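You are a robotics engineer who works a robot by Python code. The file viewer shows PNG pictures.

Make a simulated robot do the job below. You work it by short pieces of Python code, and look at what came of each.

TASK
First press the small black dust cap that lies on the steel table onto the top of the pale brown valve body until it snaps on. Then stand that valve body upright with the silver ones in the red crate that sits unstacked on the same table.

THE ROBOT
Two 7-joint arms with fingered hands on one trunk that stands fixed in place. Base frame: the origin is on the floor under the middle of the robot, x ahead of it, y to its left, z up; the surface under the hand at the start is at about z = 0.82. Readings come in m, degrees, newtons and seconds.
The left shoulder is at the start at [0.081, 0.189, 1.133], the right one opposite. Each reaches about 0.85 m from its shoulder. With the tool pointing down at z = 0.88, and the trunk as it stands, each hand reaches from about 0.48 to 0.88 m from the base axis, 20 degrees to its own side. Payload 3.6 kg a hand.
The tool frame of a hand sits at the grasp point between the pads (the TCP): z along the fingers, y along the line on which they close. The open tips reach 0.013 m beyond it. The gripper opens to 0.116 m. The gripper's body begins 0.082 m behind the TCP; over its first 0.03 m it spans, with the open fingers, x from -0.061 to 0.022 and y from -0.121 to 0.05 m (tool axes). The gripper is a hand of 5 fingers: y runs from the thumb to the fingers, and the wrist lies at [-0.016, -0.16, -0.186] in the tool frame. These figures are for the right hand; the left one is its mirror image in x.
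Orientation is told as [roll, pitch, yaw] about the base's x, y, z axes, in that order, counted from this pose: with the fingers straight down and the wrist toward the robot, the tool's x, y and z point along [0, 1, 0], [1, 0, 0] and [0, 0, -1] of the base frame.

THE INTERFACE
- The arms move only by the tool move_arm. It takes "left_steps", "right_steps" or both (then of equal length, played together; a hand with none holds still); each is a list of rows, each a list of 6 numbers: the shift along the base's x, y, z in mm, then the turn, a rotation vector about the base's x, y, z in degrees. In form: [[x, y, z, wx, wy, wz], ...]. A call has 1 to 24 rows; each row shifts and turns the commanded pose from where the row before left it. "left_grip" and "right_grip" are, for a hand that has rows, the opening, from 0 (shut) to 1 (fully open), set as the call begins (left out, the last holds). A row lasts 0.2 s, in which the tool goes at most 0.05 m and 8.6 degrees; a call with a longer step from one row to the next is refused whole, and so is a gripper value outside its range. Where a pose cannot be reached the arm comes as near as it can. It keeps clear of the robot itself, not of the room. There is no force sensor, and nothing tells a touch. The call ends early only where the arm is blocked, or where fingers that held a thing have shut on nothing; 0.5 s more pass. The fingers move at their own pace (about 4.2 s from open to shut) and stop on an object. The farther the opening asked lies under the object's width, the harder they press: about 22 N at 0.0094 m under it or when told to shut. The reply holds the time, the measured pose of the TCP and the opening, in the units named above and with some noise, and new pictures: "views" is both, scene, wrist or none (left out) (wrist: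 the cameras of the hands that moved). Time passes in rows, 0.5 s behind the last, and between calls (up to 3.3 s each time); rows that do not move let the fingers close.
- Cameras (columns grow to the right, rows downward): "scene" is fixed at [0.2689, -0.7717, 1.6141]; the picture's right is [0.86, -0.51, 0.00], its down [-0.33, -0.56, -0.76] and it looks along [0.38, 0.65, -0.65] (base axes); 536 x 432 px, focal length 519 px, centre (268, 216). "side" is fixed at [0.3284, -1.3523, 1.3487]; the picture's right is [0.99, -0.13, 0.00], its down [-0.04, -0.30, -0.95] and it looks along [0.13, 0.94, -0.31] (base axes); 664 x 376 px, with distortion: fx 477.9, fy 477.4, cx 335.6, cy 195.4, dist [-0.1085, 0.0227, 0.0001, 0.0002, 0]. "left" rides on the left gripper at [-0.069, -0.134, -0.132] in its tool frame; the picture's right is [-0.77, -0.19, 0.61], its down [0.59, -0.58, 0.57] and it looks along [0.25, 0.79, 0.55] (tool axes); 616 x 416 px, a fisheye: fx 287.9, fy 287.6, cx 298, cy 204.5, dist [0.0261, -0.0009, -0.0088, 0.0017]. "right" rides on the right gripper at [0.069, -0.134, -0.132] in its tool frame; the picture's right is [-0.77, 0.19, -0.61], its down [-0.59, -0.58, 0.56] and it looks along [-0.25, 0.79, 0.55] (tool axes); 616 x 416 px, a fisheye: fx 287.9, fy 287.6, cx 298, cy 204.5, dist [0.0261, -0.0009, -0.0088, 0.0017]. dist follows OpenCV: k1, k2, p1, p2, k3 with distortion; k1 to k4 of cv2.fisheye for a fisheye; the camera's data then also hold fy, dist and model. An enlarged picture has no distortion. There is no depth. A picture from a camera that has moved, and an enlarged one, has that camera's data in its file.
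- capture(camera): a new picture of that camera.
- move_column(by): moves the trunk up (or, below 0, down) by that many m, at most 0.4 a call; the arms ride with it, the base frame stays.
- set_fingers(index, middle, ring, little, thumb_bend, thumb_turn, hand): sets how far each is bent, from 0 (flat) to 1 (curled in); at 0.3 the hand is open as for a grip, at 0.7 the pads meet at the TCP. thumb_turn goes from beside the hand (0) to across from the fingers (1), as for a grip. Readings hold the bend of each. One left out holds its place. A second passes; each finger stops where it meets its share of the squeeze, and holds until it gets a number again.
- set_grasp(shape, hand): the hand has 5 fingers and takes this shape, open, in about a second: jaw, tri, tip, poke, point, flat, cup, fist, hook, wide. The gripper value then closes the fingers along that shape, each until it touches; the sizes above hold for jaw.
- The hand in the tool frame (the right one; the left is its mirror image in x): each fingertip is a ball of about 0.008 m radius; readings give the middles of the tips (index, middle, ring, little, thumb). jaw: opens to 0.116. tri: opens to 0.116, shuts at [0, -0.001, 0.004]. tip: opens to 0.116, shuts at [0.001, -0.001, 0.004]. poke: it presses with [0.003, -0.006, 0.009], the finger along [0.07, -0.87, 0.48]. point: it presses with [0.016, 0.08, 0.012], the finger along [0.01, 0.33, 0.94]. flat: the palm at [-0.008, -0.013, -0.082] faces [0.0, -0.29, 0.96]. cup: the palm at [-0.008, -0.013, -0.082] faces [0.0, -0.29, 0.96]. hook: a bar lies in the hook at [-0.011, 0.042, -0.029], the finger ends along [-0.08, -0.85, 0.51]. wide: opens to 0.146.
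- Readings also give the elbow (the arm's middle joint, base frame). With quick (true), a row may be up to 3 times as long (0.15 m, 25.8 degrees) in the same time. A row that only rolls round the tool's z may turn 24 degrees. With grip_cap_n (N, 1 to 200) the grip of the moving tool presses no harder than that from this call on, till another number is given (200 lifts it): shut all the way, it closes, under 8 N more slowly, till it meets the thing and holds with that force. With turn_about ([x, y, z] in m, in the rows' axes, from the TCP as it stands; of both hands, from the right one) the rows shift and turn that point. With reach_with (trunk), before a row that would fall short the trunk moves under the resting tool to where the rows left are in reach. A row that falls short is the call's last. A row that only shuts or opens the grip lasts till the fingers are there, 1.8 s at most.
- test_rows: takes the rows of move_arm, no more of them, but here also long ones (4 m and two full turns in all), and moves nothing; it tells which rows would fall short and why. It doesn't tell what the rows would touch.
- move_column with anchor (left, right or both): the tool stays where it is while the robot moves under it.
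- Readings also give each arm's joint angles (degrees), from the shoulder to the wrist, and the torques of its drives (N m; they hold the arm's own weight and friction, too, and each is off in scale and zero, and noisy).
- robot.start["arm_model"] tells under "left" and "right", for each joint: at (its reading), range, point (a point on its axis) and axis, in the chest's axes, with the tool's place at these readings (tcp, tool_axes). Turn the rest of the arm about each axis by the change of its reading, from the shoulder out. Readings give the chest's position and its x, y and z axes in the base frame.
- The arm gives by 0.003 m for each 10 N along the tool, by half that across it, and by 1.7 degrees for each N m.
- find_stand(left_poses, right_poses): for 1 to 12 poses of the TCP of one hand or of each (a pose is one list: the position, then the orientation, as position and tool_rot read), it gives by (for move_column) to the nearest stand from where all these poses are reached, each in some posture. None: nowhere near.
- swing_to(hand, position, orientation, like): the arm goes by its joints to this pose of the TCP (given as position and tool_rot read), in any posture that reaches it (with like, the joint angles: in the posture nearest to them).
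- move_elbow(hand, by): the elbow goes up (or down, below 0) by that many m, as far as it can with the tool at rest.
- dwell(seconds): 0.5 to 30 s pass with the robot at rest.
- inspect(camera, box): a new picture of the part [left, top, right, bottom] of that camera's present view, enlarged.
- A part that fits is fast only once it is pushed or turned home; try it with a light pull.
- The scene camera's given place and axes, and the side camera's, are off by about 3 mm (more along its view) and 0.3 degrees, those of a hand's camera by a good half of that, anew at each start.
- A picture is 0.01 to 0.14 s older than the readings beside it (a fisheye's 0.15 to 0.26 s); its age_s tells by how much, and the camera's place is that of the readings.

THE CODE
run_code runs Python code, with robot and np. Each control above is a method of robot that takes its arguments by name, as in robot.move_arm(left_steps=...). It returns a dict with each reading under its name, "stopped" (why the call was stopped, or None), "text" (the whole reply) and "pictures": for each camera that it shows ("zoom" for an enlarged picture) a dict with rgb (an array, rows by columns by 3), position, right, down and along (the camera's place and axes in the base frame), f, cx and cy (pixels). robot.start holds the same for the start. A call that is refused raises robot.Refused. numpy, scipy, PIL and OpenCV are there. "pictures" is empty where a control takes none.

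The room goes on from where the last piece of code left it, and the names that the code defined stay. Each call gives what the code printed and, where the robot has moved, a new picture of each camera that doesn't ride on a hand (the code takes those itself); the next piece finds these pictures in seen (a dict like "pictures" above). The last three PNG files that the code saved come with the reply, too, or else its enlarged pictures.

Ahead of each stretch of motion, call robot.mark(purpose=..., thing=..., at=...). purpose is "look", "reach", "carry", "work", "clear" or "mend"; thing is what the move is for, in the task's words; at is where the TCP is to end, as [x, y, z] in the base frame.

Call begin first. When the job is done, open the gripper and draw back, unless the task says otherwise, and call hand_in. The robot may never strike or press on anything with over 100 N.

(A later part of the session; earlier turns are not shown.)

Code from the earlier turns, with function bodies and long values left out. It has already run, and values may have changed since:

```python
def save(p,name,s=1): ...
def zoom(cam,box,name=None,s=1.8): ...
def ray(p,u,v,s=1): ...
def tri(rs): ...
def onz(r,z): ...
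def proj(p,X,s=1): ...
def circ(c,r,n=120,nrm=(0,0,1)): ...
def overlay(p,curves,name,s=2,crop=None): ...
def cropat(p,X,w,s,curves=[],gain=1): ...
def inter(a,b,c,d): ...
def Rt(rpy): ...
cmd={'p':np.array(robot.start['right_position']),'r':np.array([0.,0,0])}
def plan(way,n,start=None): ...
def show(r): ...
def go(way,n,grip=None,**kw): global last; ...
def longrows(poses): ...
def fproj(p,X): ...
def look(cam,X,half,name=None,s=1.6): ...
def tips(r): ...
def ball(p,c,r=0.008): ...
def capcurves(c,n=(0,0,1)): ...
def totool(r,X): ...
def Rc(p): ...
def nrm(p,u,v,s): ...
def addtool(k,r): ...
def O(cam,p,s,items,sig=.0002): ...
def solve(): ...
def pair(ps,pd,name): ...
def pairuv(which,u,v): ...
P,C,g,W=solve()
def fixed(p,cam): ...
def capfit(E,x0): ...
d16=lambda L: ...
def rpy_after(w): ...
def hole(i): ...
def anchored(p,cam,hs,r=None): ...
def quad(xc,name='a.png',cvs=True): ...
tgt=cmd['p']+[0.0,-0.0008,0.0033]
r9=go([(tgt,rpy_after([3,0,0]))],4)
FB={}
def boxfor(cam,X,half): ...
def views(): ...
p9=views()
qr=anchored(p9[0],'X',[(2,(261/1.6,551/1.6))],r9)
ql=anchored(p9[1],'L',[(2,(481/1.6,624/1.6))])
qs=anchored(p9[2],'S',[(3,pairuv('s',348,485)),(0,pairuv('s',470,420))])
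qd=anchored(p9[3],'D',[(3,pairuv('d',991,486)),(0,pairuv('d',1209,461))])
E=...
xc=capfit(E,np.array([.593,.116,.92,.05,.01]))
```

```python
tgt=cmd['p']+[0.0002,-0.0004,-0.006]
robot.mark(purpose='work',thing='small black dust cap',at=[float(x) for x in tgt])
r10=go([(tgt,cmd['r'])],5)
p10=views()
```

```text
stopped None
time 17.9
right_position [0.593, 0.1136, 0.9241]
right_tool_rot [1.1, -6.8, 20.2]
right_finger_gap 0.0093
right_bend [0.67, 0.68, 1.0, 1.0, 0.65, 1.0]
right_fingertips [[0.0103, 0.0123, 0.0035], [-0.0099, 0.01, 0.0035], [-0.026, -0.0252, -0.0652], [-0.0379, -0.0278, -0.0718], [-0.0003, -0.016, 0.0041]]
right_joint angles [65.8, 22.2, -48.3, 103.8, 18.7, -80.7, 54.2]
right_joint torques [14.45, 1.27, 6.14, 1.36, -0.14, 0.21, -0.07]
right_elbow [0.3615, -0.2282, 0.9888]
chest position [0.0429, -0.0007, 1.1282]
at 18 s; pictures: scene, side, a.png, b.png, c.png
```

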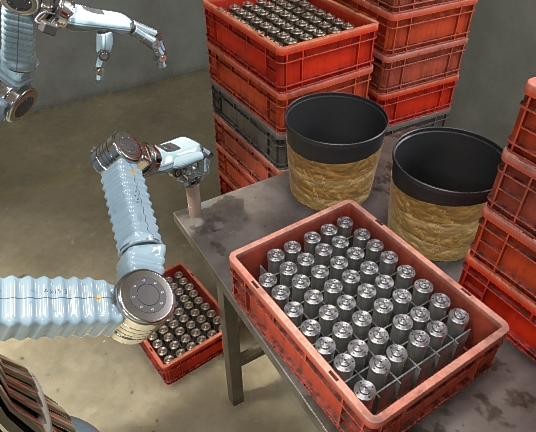

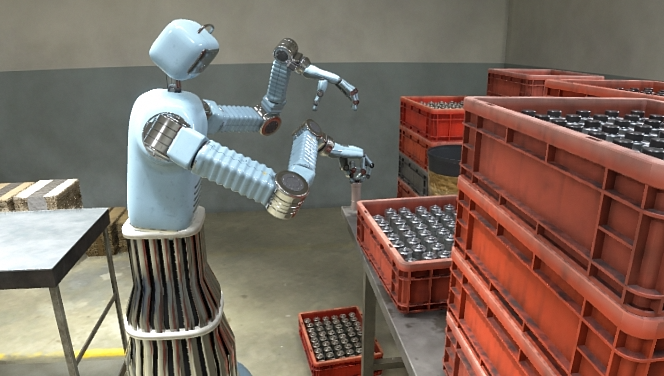

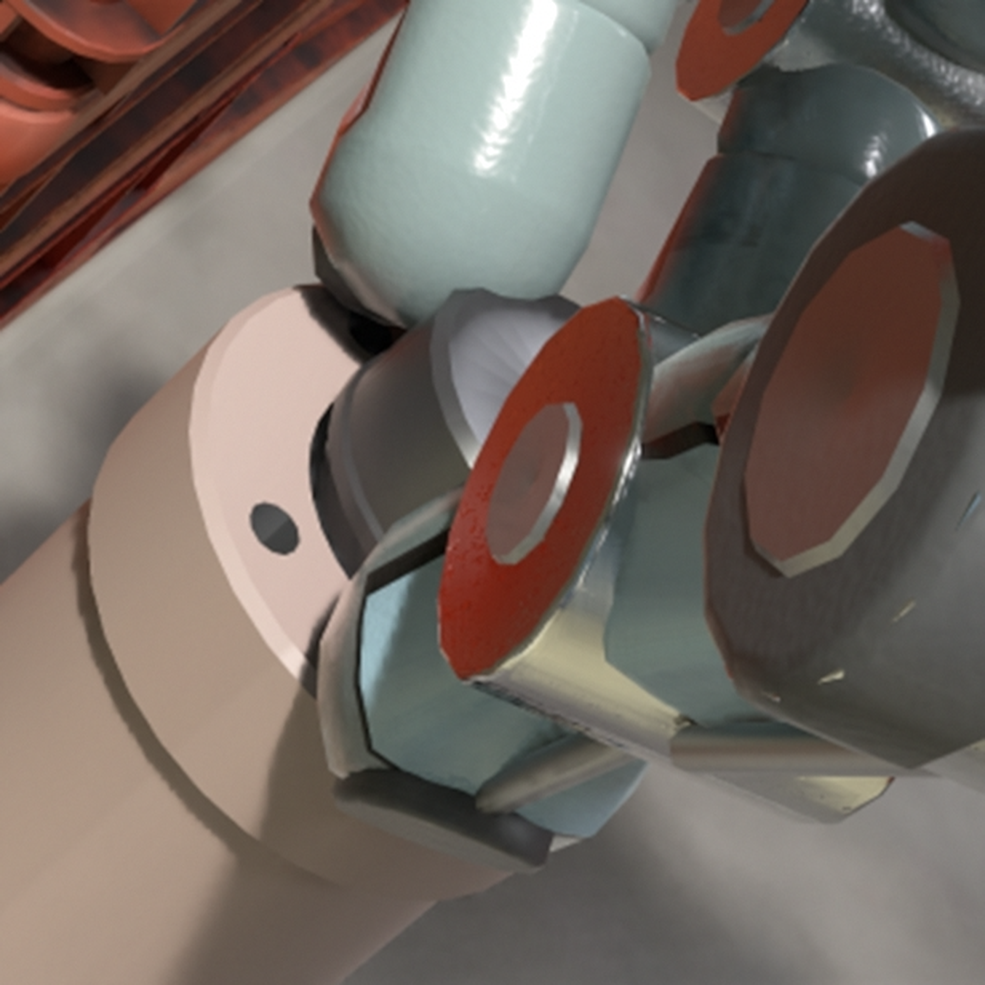

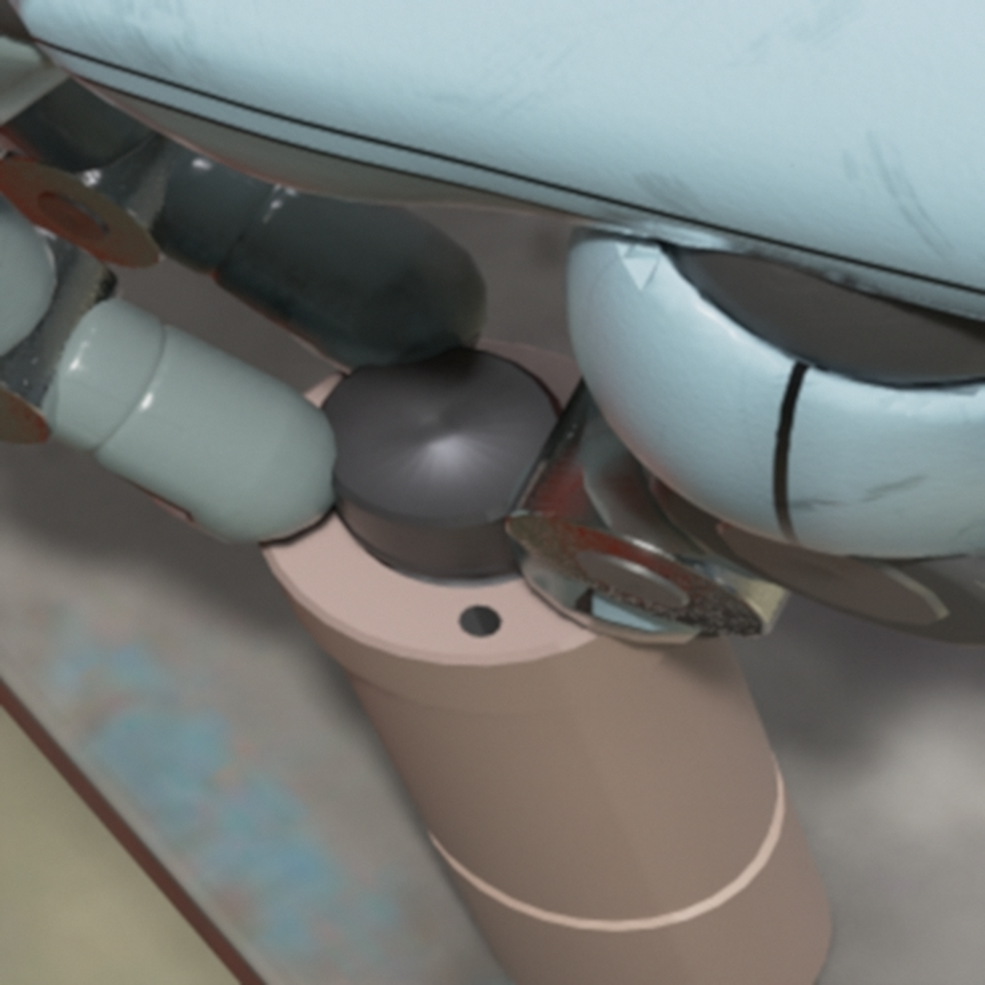

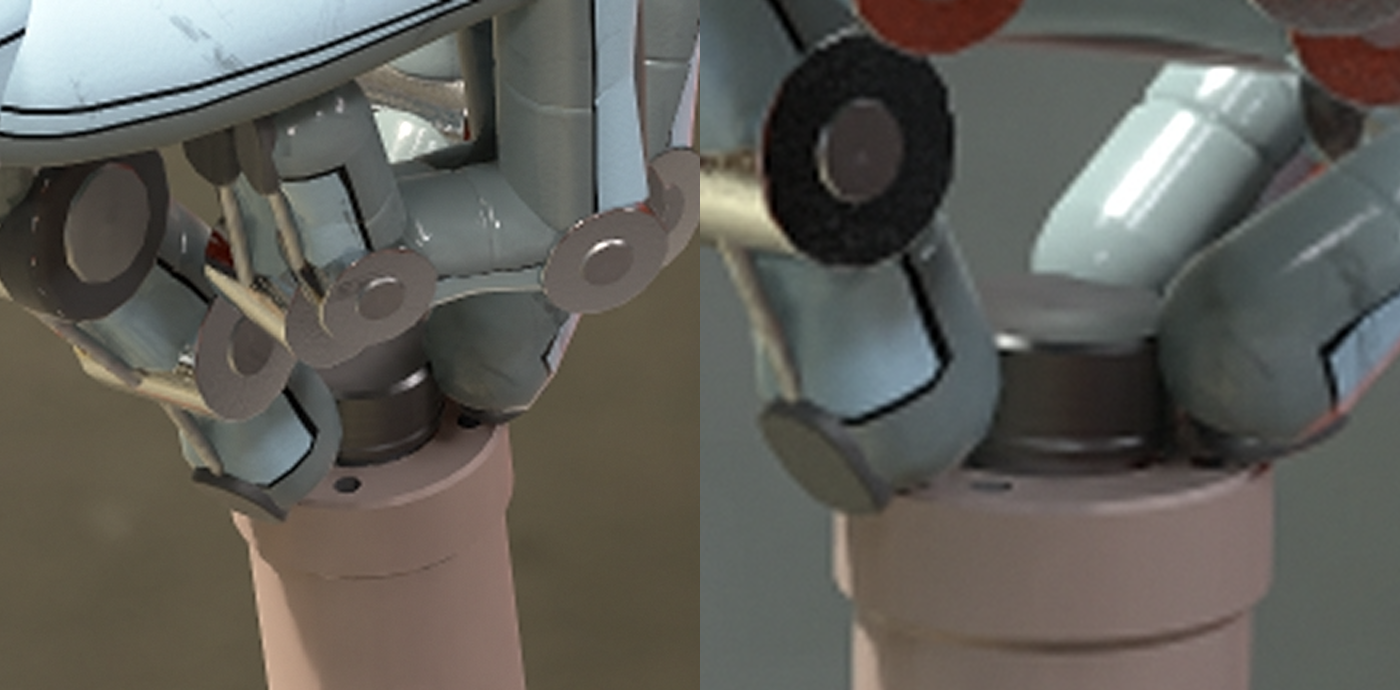

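```python
tgt=cmd['p']+[0.0,0.0,-0.006]
robot.mark(purpose='work',thing='small black dust cap',at=[float(x) for x in tgt])
r11=go([(tgt,cmd['r'])],5)
p11=views()
```

```text
stopped None
time 19.2
right_position [0.5929, 0.1139, 0.9238]
right_tool_rot [1.2, -7.0, 20.1]
right_finger_gap 0.009
right_bend [0.67, 0.68, 1.0, 1.0, 0.65, 1.0]
right_fingertips [[0.01, 0.012, 0.0047], [-0.0099, 0.01, 0.0035], [-0.026, -0.0252, -0.0652], [-0.0379, -0.0278, -0.0718], [0.0, -0.0153, 0.0033]]
right_joint angles [65.6, 22.1, -48.3, 103.7, 18.4, -80.3, 54.2]
right_joint torques [9.74, 1.21, 2.19, -0.65, 0.99, -0.52, -0.14]
right_elbow [0.3568, -0.2251, 0.9885]
chest position [0.0412, 0.0001, 1.1271]
at 19 s; pictures: scene, side, a.png, b.png, c.png
```

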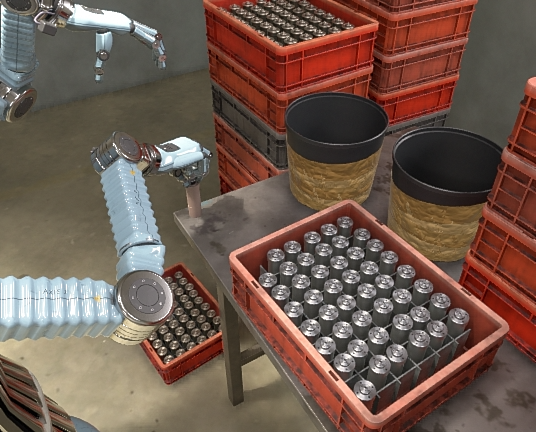

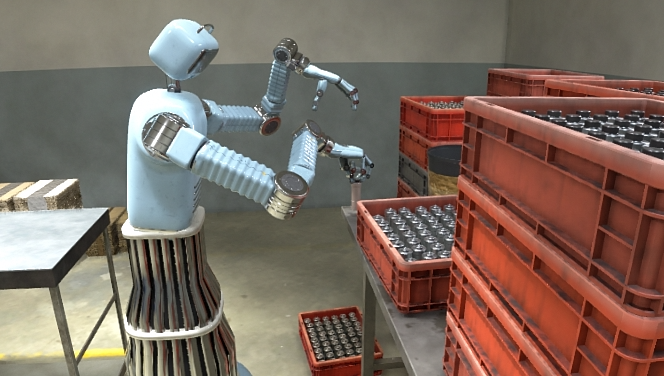

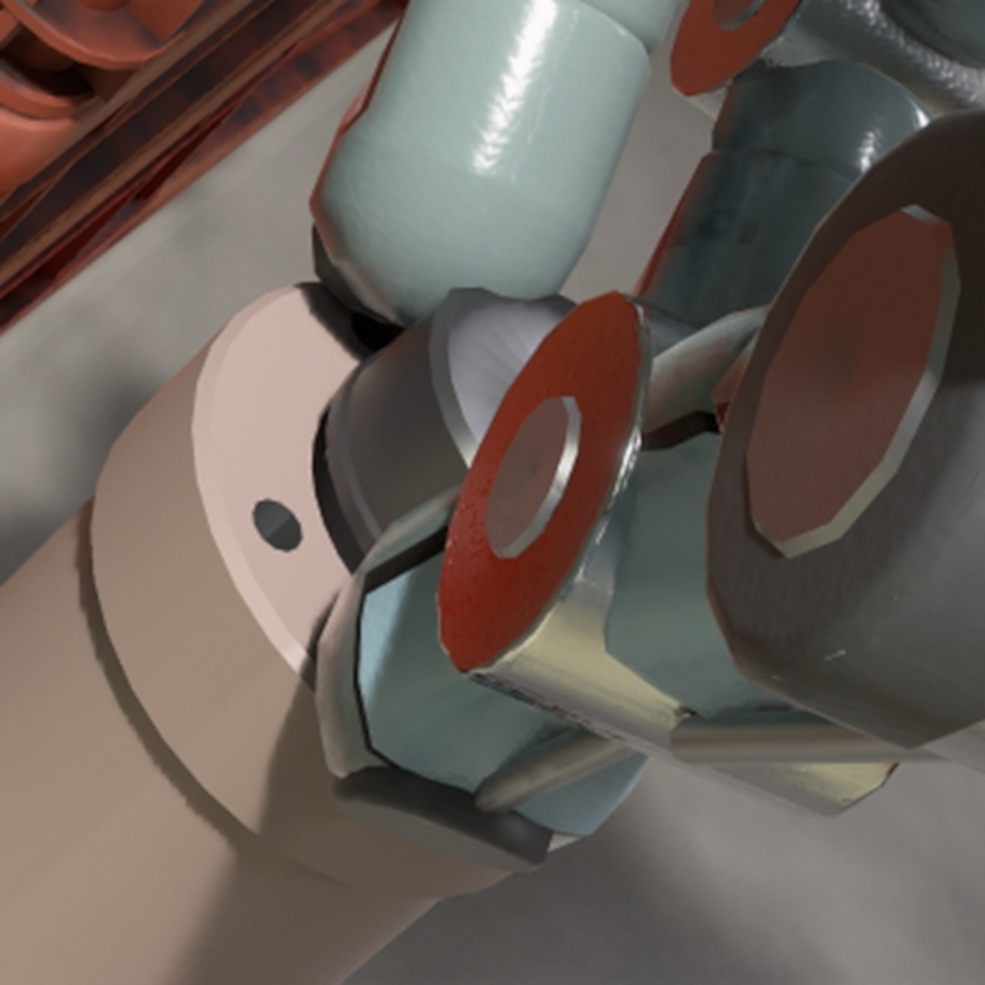

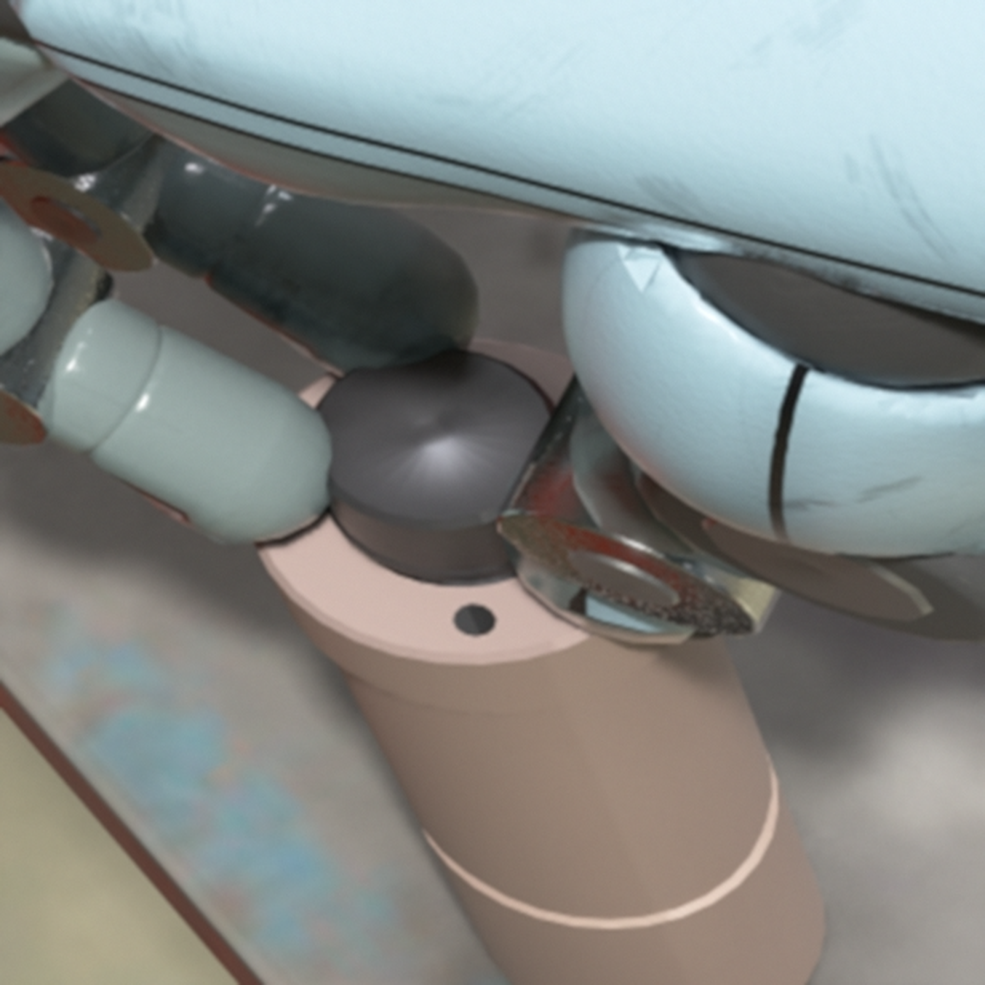

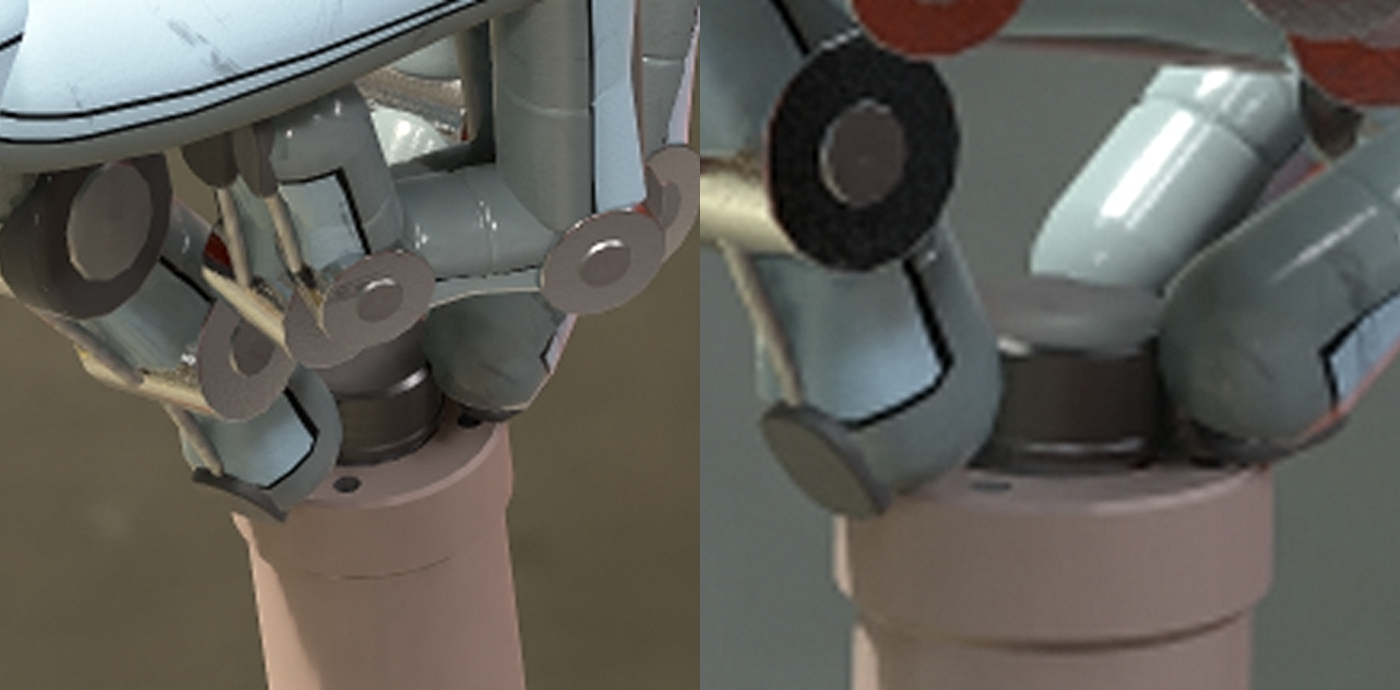

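```python
print(cmd)
robot.mark(purpose='work',thing='small black dust cap',at=[0.5925,0.1155,0.940])
r12=go([([0.5931,0.1152,0.9250],cmd['r'])],3)
r13=robot.move_arm(right_steps=[[0]*6,[0,0,0.5,0,0,0],[0,0,1.5,0,0,0],[0,0,2,0,0,0]],right_grip=0.22);cmd['p']=cmd['p']+[0,0,0.004];show(r13)
p13=views()
```

```text
{'p': array([0.5931, 0.115 , 0.9144]), 'r': array([ 1.2499, -6.831 , 19.7681])}
stopped None
time 20.0
right_position [0.5948, 0.1144, 0.9259]
right_tool_rot [1.1, -6.8, 19.6]
right_finger_gap 0.0089
right_bend [0.67, 0.68, 1.0, 1.0, 0.65, 1.0]
right_fingertips [[0.01, 0.012, 0.0047], [-0.0099, 0.01, 0.0035], [-0.026, -0.0252, -0.0652], [-0.0379, -0.0278, -0.0718], [-0.0006, -0.0162, 0.0034]]
right_joint angles [66.0, 22.0, -48.0, 103.8, 18.6, -81.3, 54.3]
right_joint torques [16.52, 1.64, 7.91, 2.94, -1.07, 0.67, 0.06]
right_elbow [0.356, -0.2239, 0.9897]
chest position [0.0431, 0.0001, 1.1279]
stopped None
time 22.2
right_position [0.5938, 0.1136, 0.9307]
right_tool_rot [1.2, -6.9, 19.7]
right_finger_gap 0.0275
right_bend [0.61, 0.61, 0.95, 0.96, 0.6, 1.0]
right_fingertips [[0.0095, 0.0203, 0.0047], [-0.0098, 0.0212, 0.0045], [-0.0252, -0.0263, -0.0523], [-0.0364, -0.0293, -0.06], [0.0001, -0.0204, 0.0026]]
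right_joint angles [66.2, 22.1, -47.7, 104.0, 18.9, -81.6, 54.2]
right_joint torques [17.27, 2.01, 8.11, 3.13, -0.87, 0.85, 0.01]
right_elbow [0.3583, -0.2283, 0.9902]
chest position [0.0431, 0.0, 1.128]
at 22 s; pictures: scene, side, a.png, b.png, c.png
```

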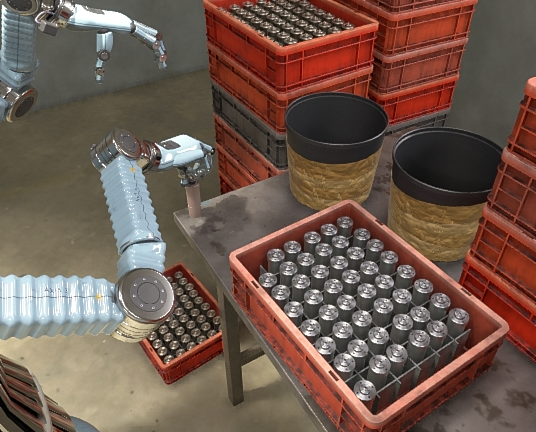

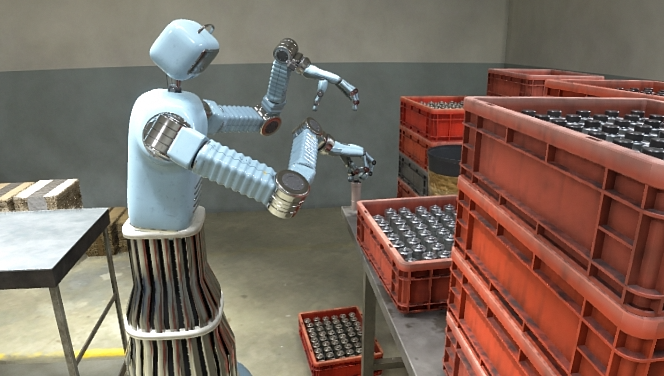

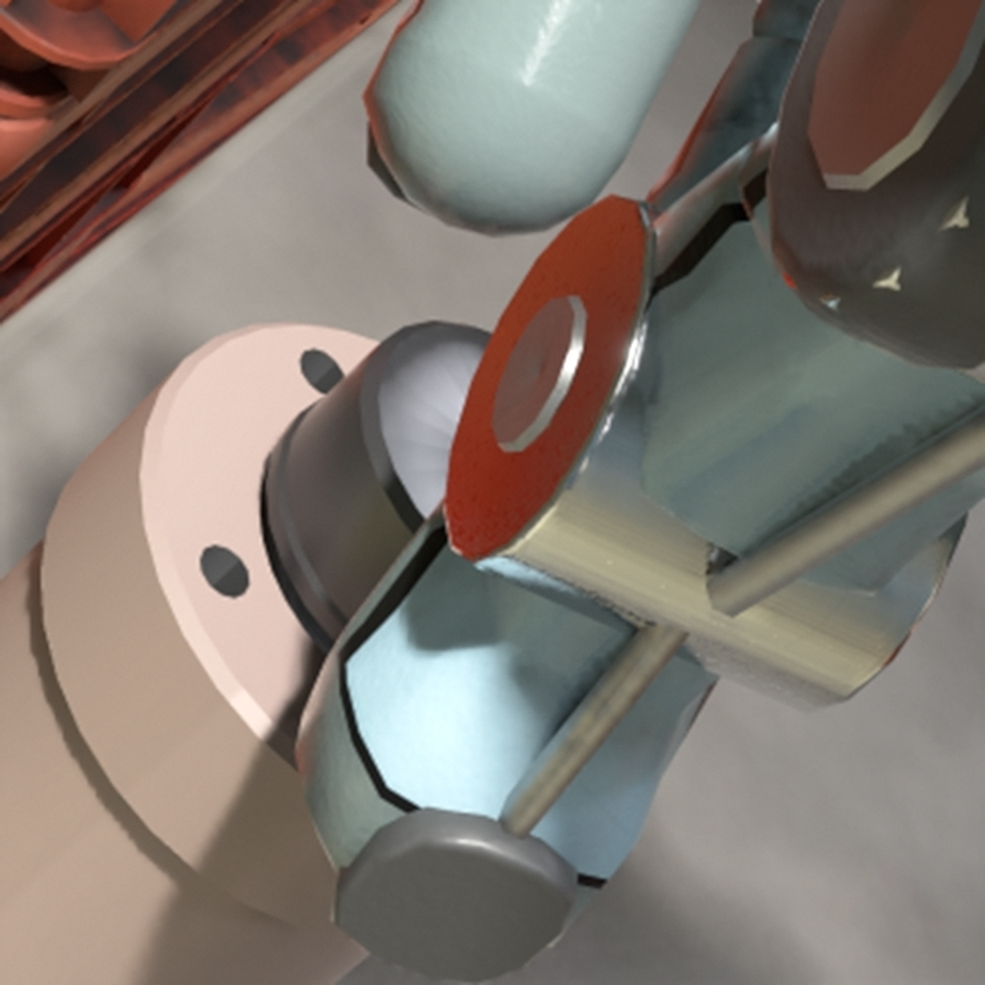

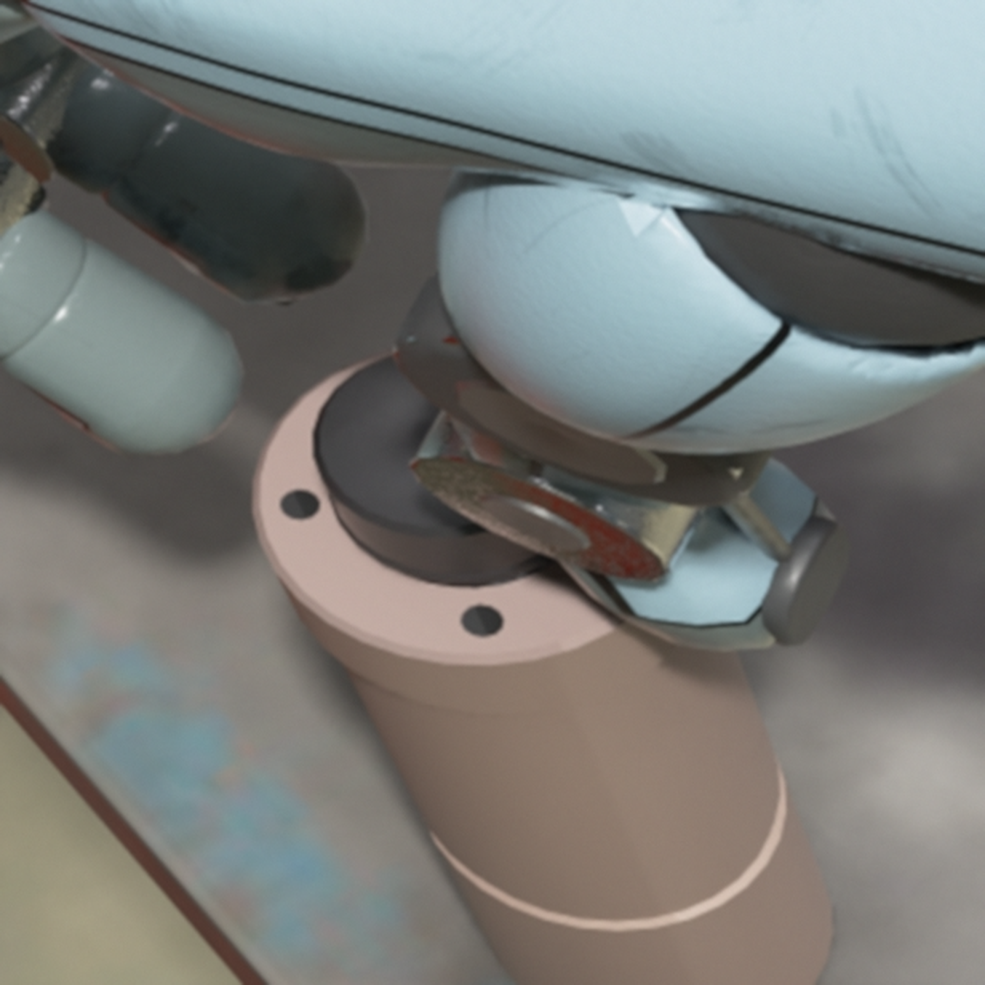

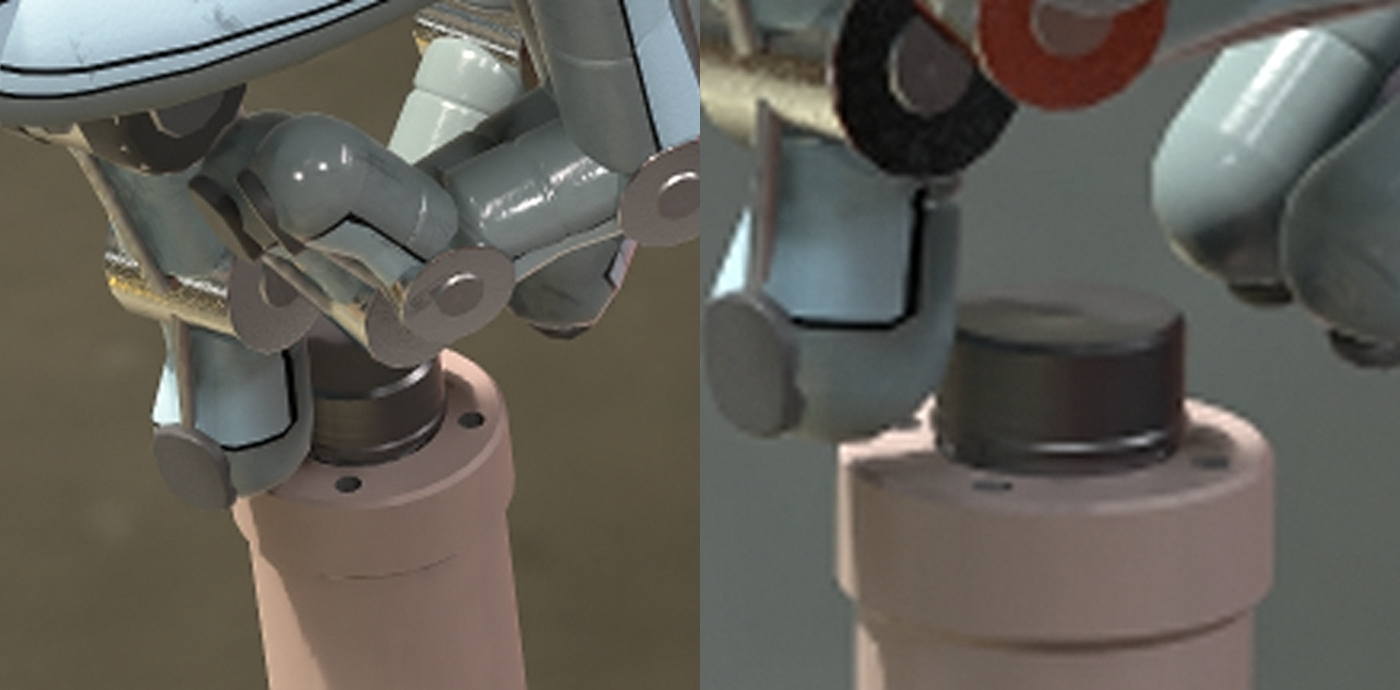

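```python
robot.mark(purpose='work',thing='small black dust cap',at=[0.5915,0.1158,0.934])
r14=go([([0.5915,0.1158,0.9425],[0,0,20])],4)
r15=robot.move_arm(right_steps=[[0]*6],right_grip=0.0);show(r15)
p15=views()
```

```text
stopped None
time 23.3
right_position [0.5917, 0.1149, 0.9424]
right_tool_rot [0.2, 0.1, 20.1]
right_finger_gap 0.0275
right_bend [0.61, 0.61, 0.95, 0.96, 0.6, 1.0]
right_fingertips [[0.0095, 0.0203, 0.0047], [-0.0098, 0.0212, 0.0045], [-0.0252, -0.0263, -0.0523], [-0.0364, -0.0293, -0.06], [0.0001, -0.0204, 0.0026]]
right_joint angles [71.1, 20.5, -45.2, 99.3, 27.3, -86.8, 50.5]
right_joint torques [17.72, 1.52, 7.77, 2.63, -0.79, 0.73, 0.01]
right_elbow [0.3732, -0.2106, 1.0141]
chest position [0.0432, 0.0001, 1.128]
stopped None
time 25.0
right_position [0.5917, 0.1149, 0.9425]
right_tool_rot [0.2, 0.0, 20.1]
right_finger_gap 0.0
right_bend [0.71, 0.71, 0.96, 0.97, 0.7, 1.0]
right_fingertips [[0.0092, 0.0028, 0.0046], [-0.0093, 0.0042, 0.0036], [-0.0256, -0.0266, -0.0542], [-0.0366, -0.029, -0.0623], [0.0007, -0.0068, 0.003]]
right_joint angles [71.1, 20.5, -45.2, 99.4, 27.2, -86.8, 50.6]
right_joint torques [17.61, 2.02, 7.92, 2.73, -0.79, 0.79, 0.05]
right_elbow [0.3732, -0.2106, 1.0141]
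chest position [0.0432, 0.0001, 1.128]
at 25 s; pictures: scene, side, a.png, b.png, c.png
```

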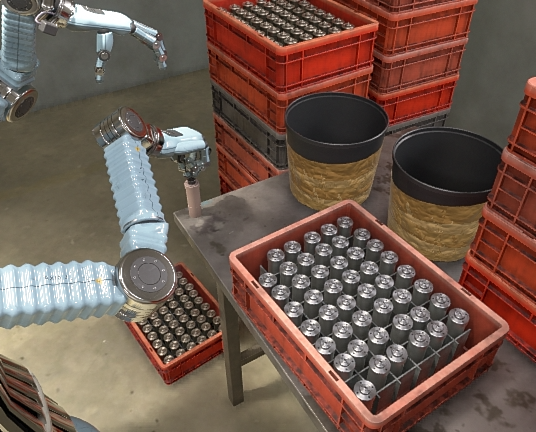

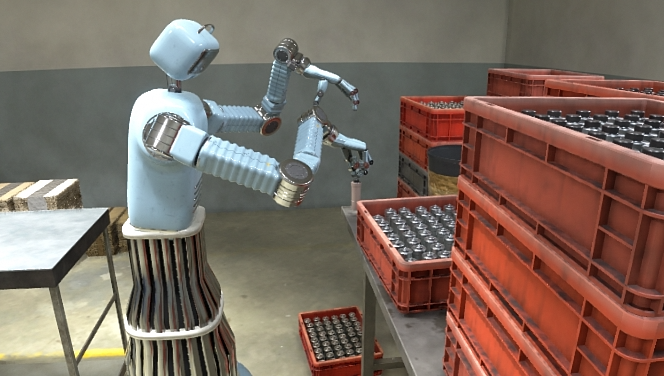

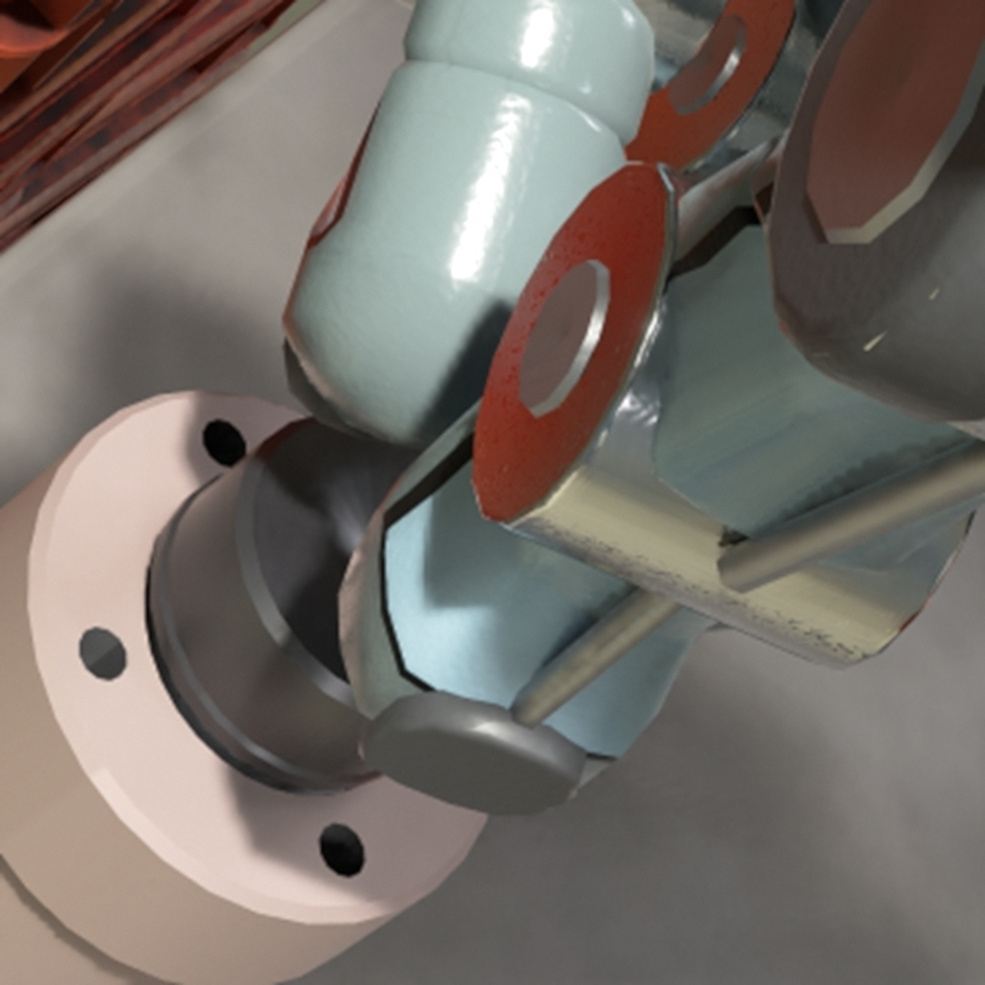

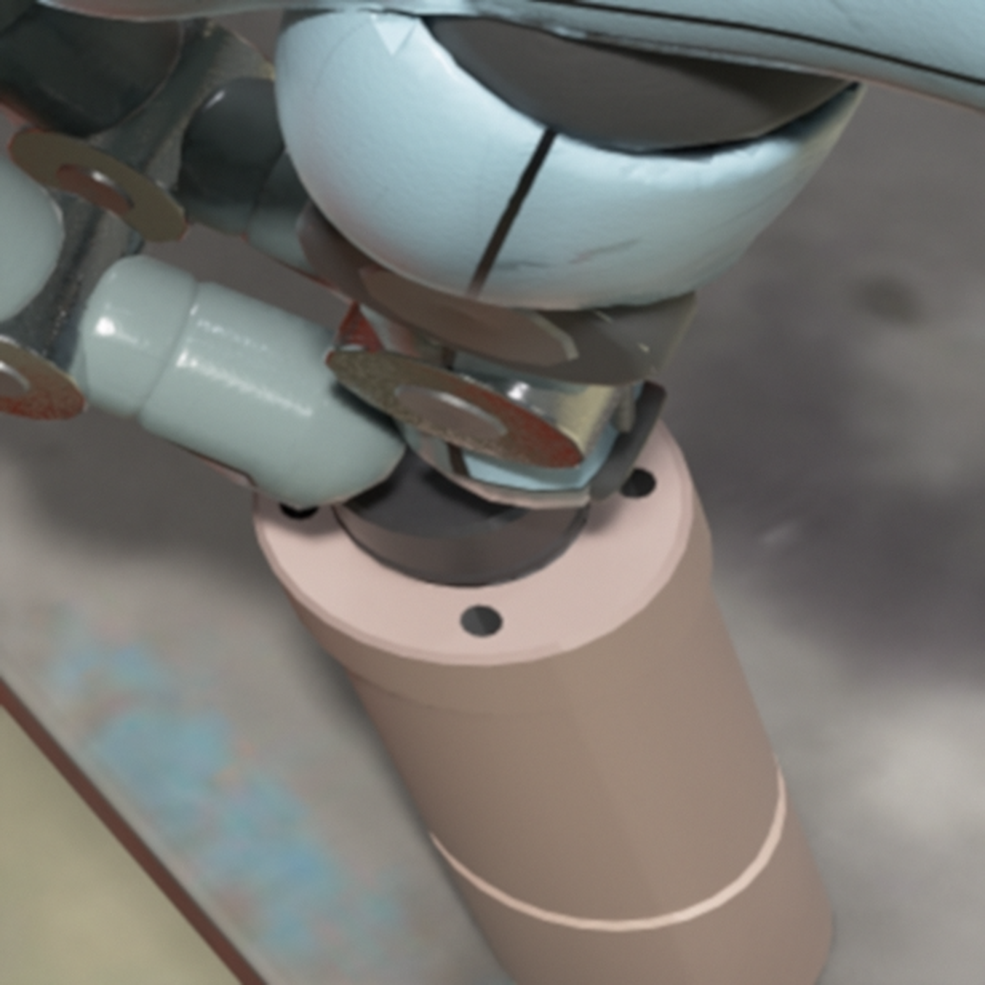

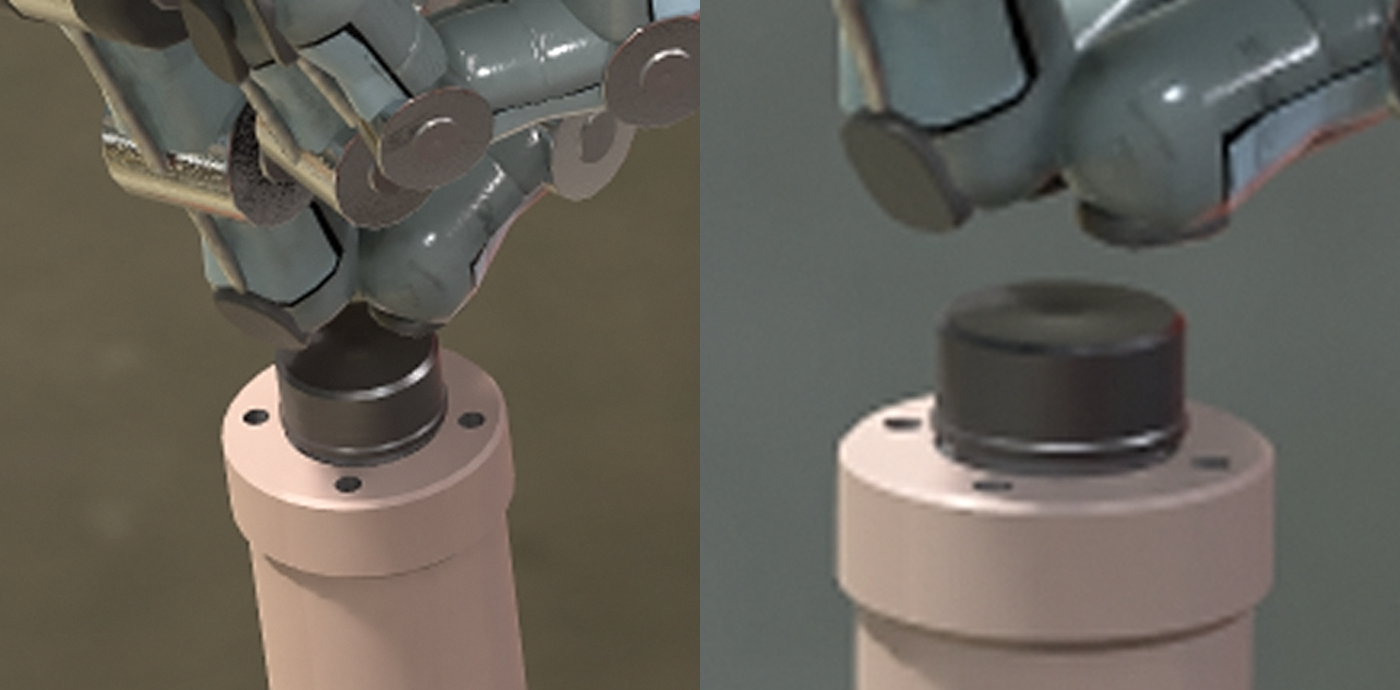

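```python
def valve_off(p,r,hs):
    Rr=Rt(r['right_tool_rot']);C['X']=(np.array(r['right_position'])+Rr@P['M'][0],Rr@P['M'][1]);q=fixed(p,'X')
    return np.array([onz(ray(q,*uv,1.6),g[2]+g[3])-hole(i)+[g[0],g[1],0] for i,uv in hs])
vo=valve_off(p15[0],r15,[(1,(224,442)),(2,(103,653)),(3,(342,850))]);print(vo)
d=np.clip(vo.mean(0)[:2]-np.array(r15['right_position'][:2]),-0.003,0.003);print(d)
xy=cmd['p'][:2]+d-[0.0005,0.0003]
robot.mark(purpose='work',thing='small black dust cap',at=[float(xy[0]),float(xy[1]),0.933])
r16=go([([*xy,0.937],[0,0,20]),([*xy,0.922],[0,0,20])],9)
p16=views()
```

```text
[[0.5913 0.1161 0.    ]
 [0.5913 0.1162 0.    ]
 [0.5912 0.1163 0.    ]]
[-0.0004  0.0013]
stopped None
time 27.4
right_position [0.5933, 0.1168, 0.932]
right_tool_rot [0.3, -0.7, 20.2]
right_finger_gap 0.0
right_bend [0.72, 0.71, 0.97, 0.99, 0.7, 1.0]
right_fingertips [[0.0092, 0.0026, 0.003], [-0.0099, 0.0031, 0.0042], [-0.0249, -0.026, -0.0553], [-0.037, -0.029, -0.0647], [0.0, -0.0064, 0.0026]]
right_joint angles [69.6, 20.2, -46.1, 99.4, 25.4, -85.2, 51.0]
right_joint torques [8.87, 1.24, 1.66, -0.62, 1.29, -1.05, -0.18]
right_elbow [0.3713, -0.2111, 1.0088]
chest position [0.0419, -0.0001, 1.1279]
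at 28 s; pictures: scene, side, a.png, b.png, c.png
```

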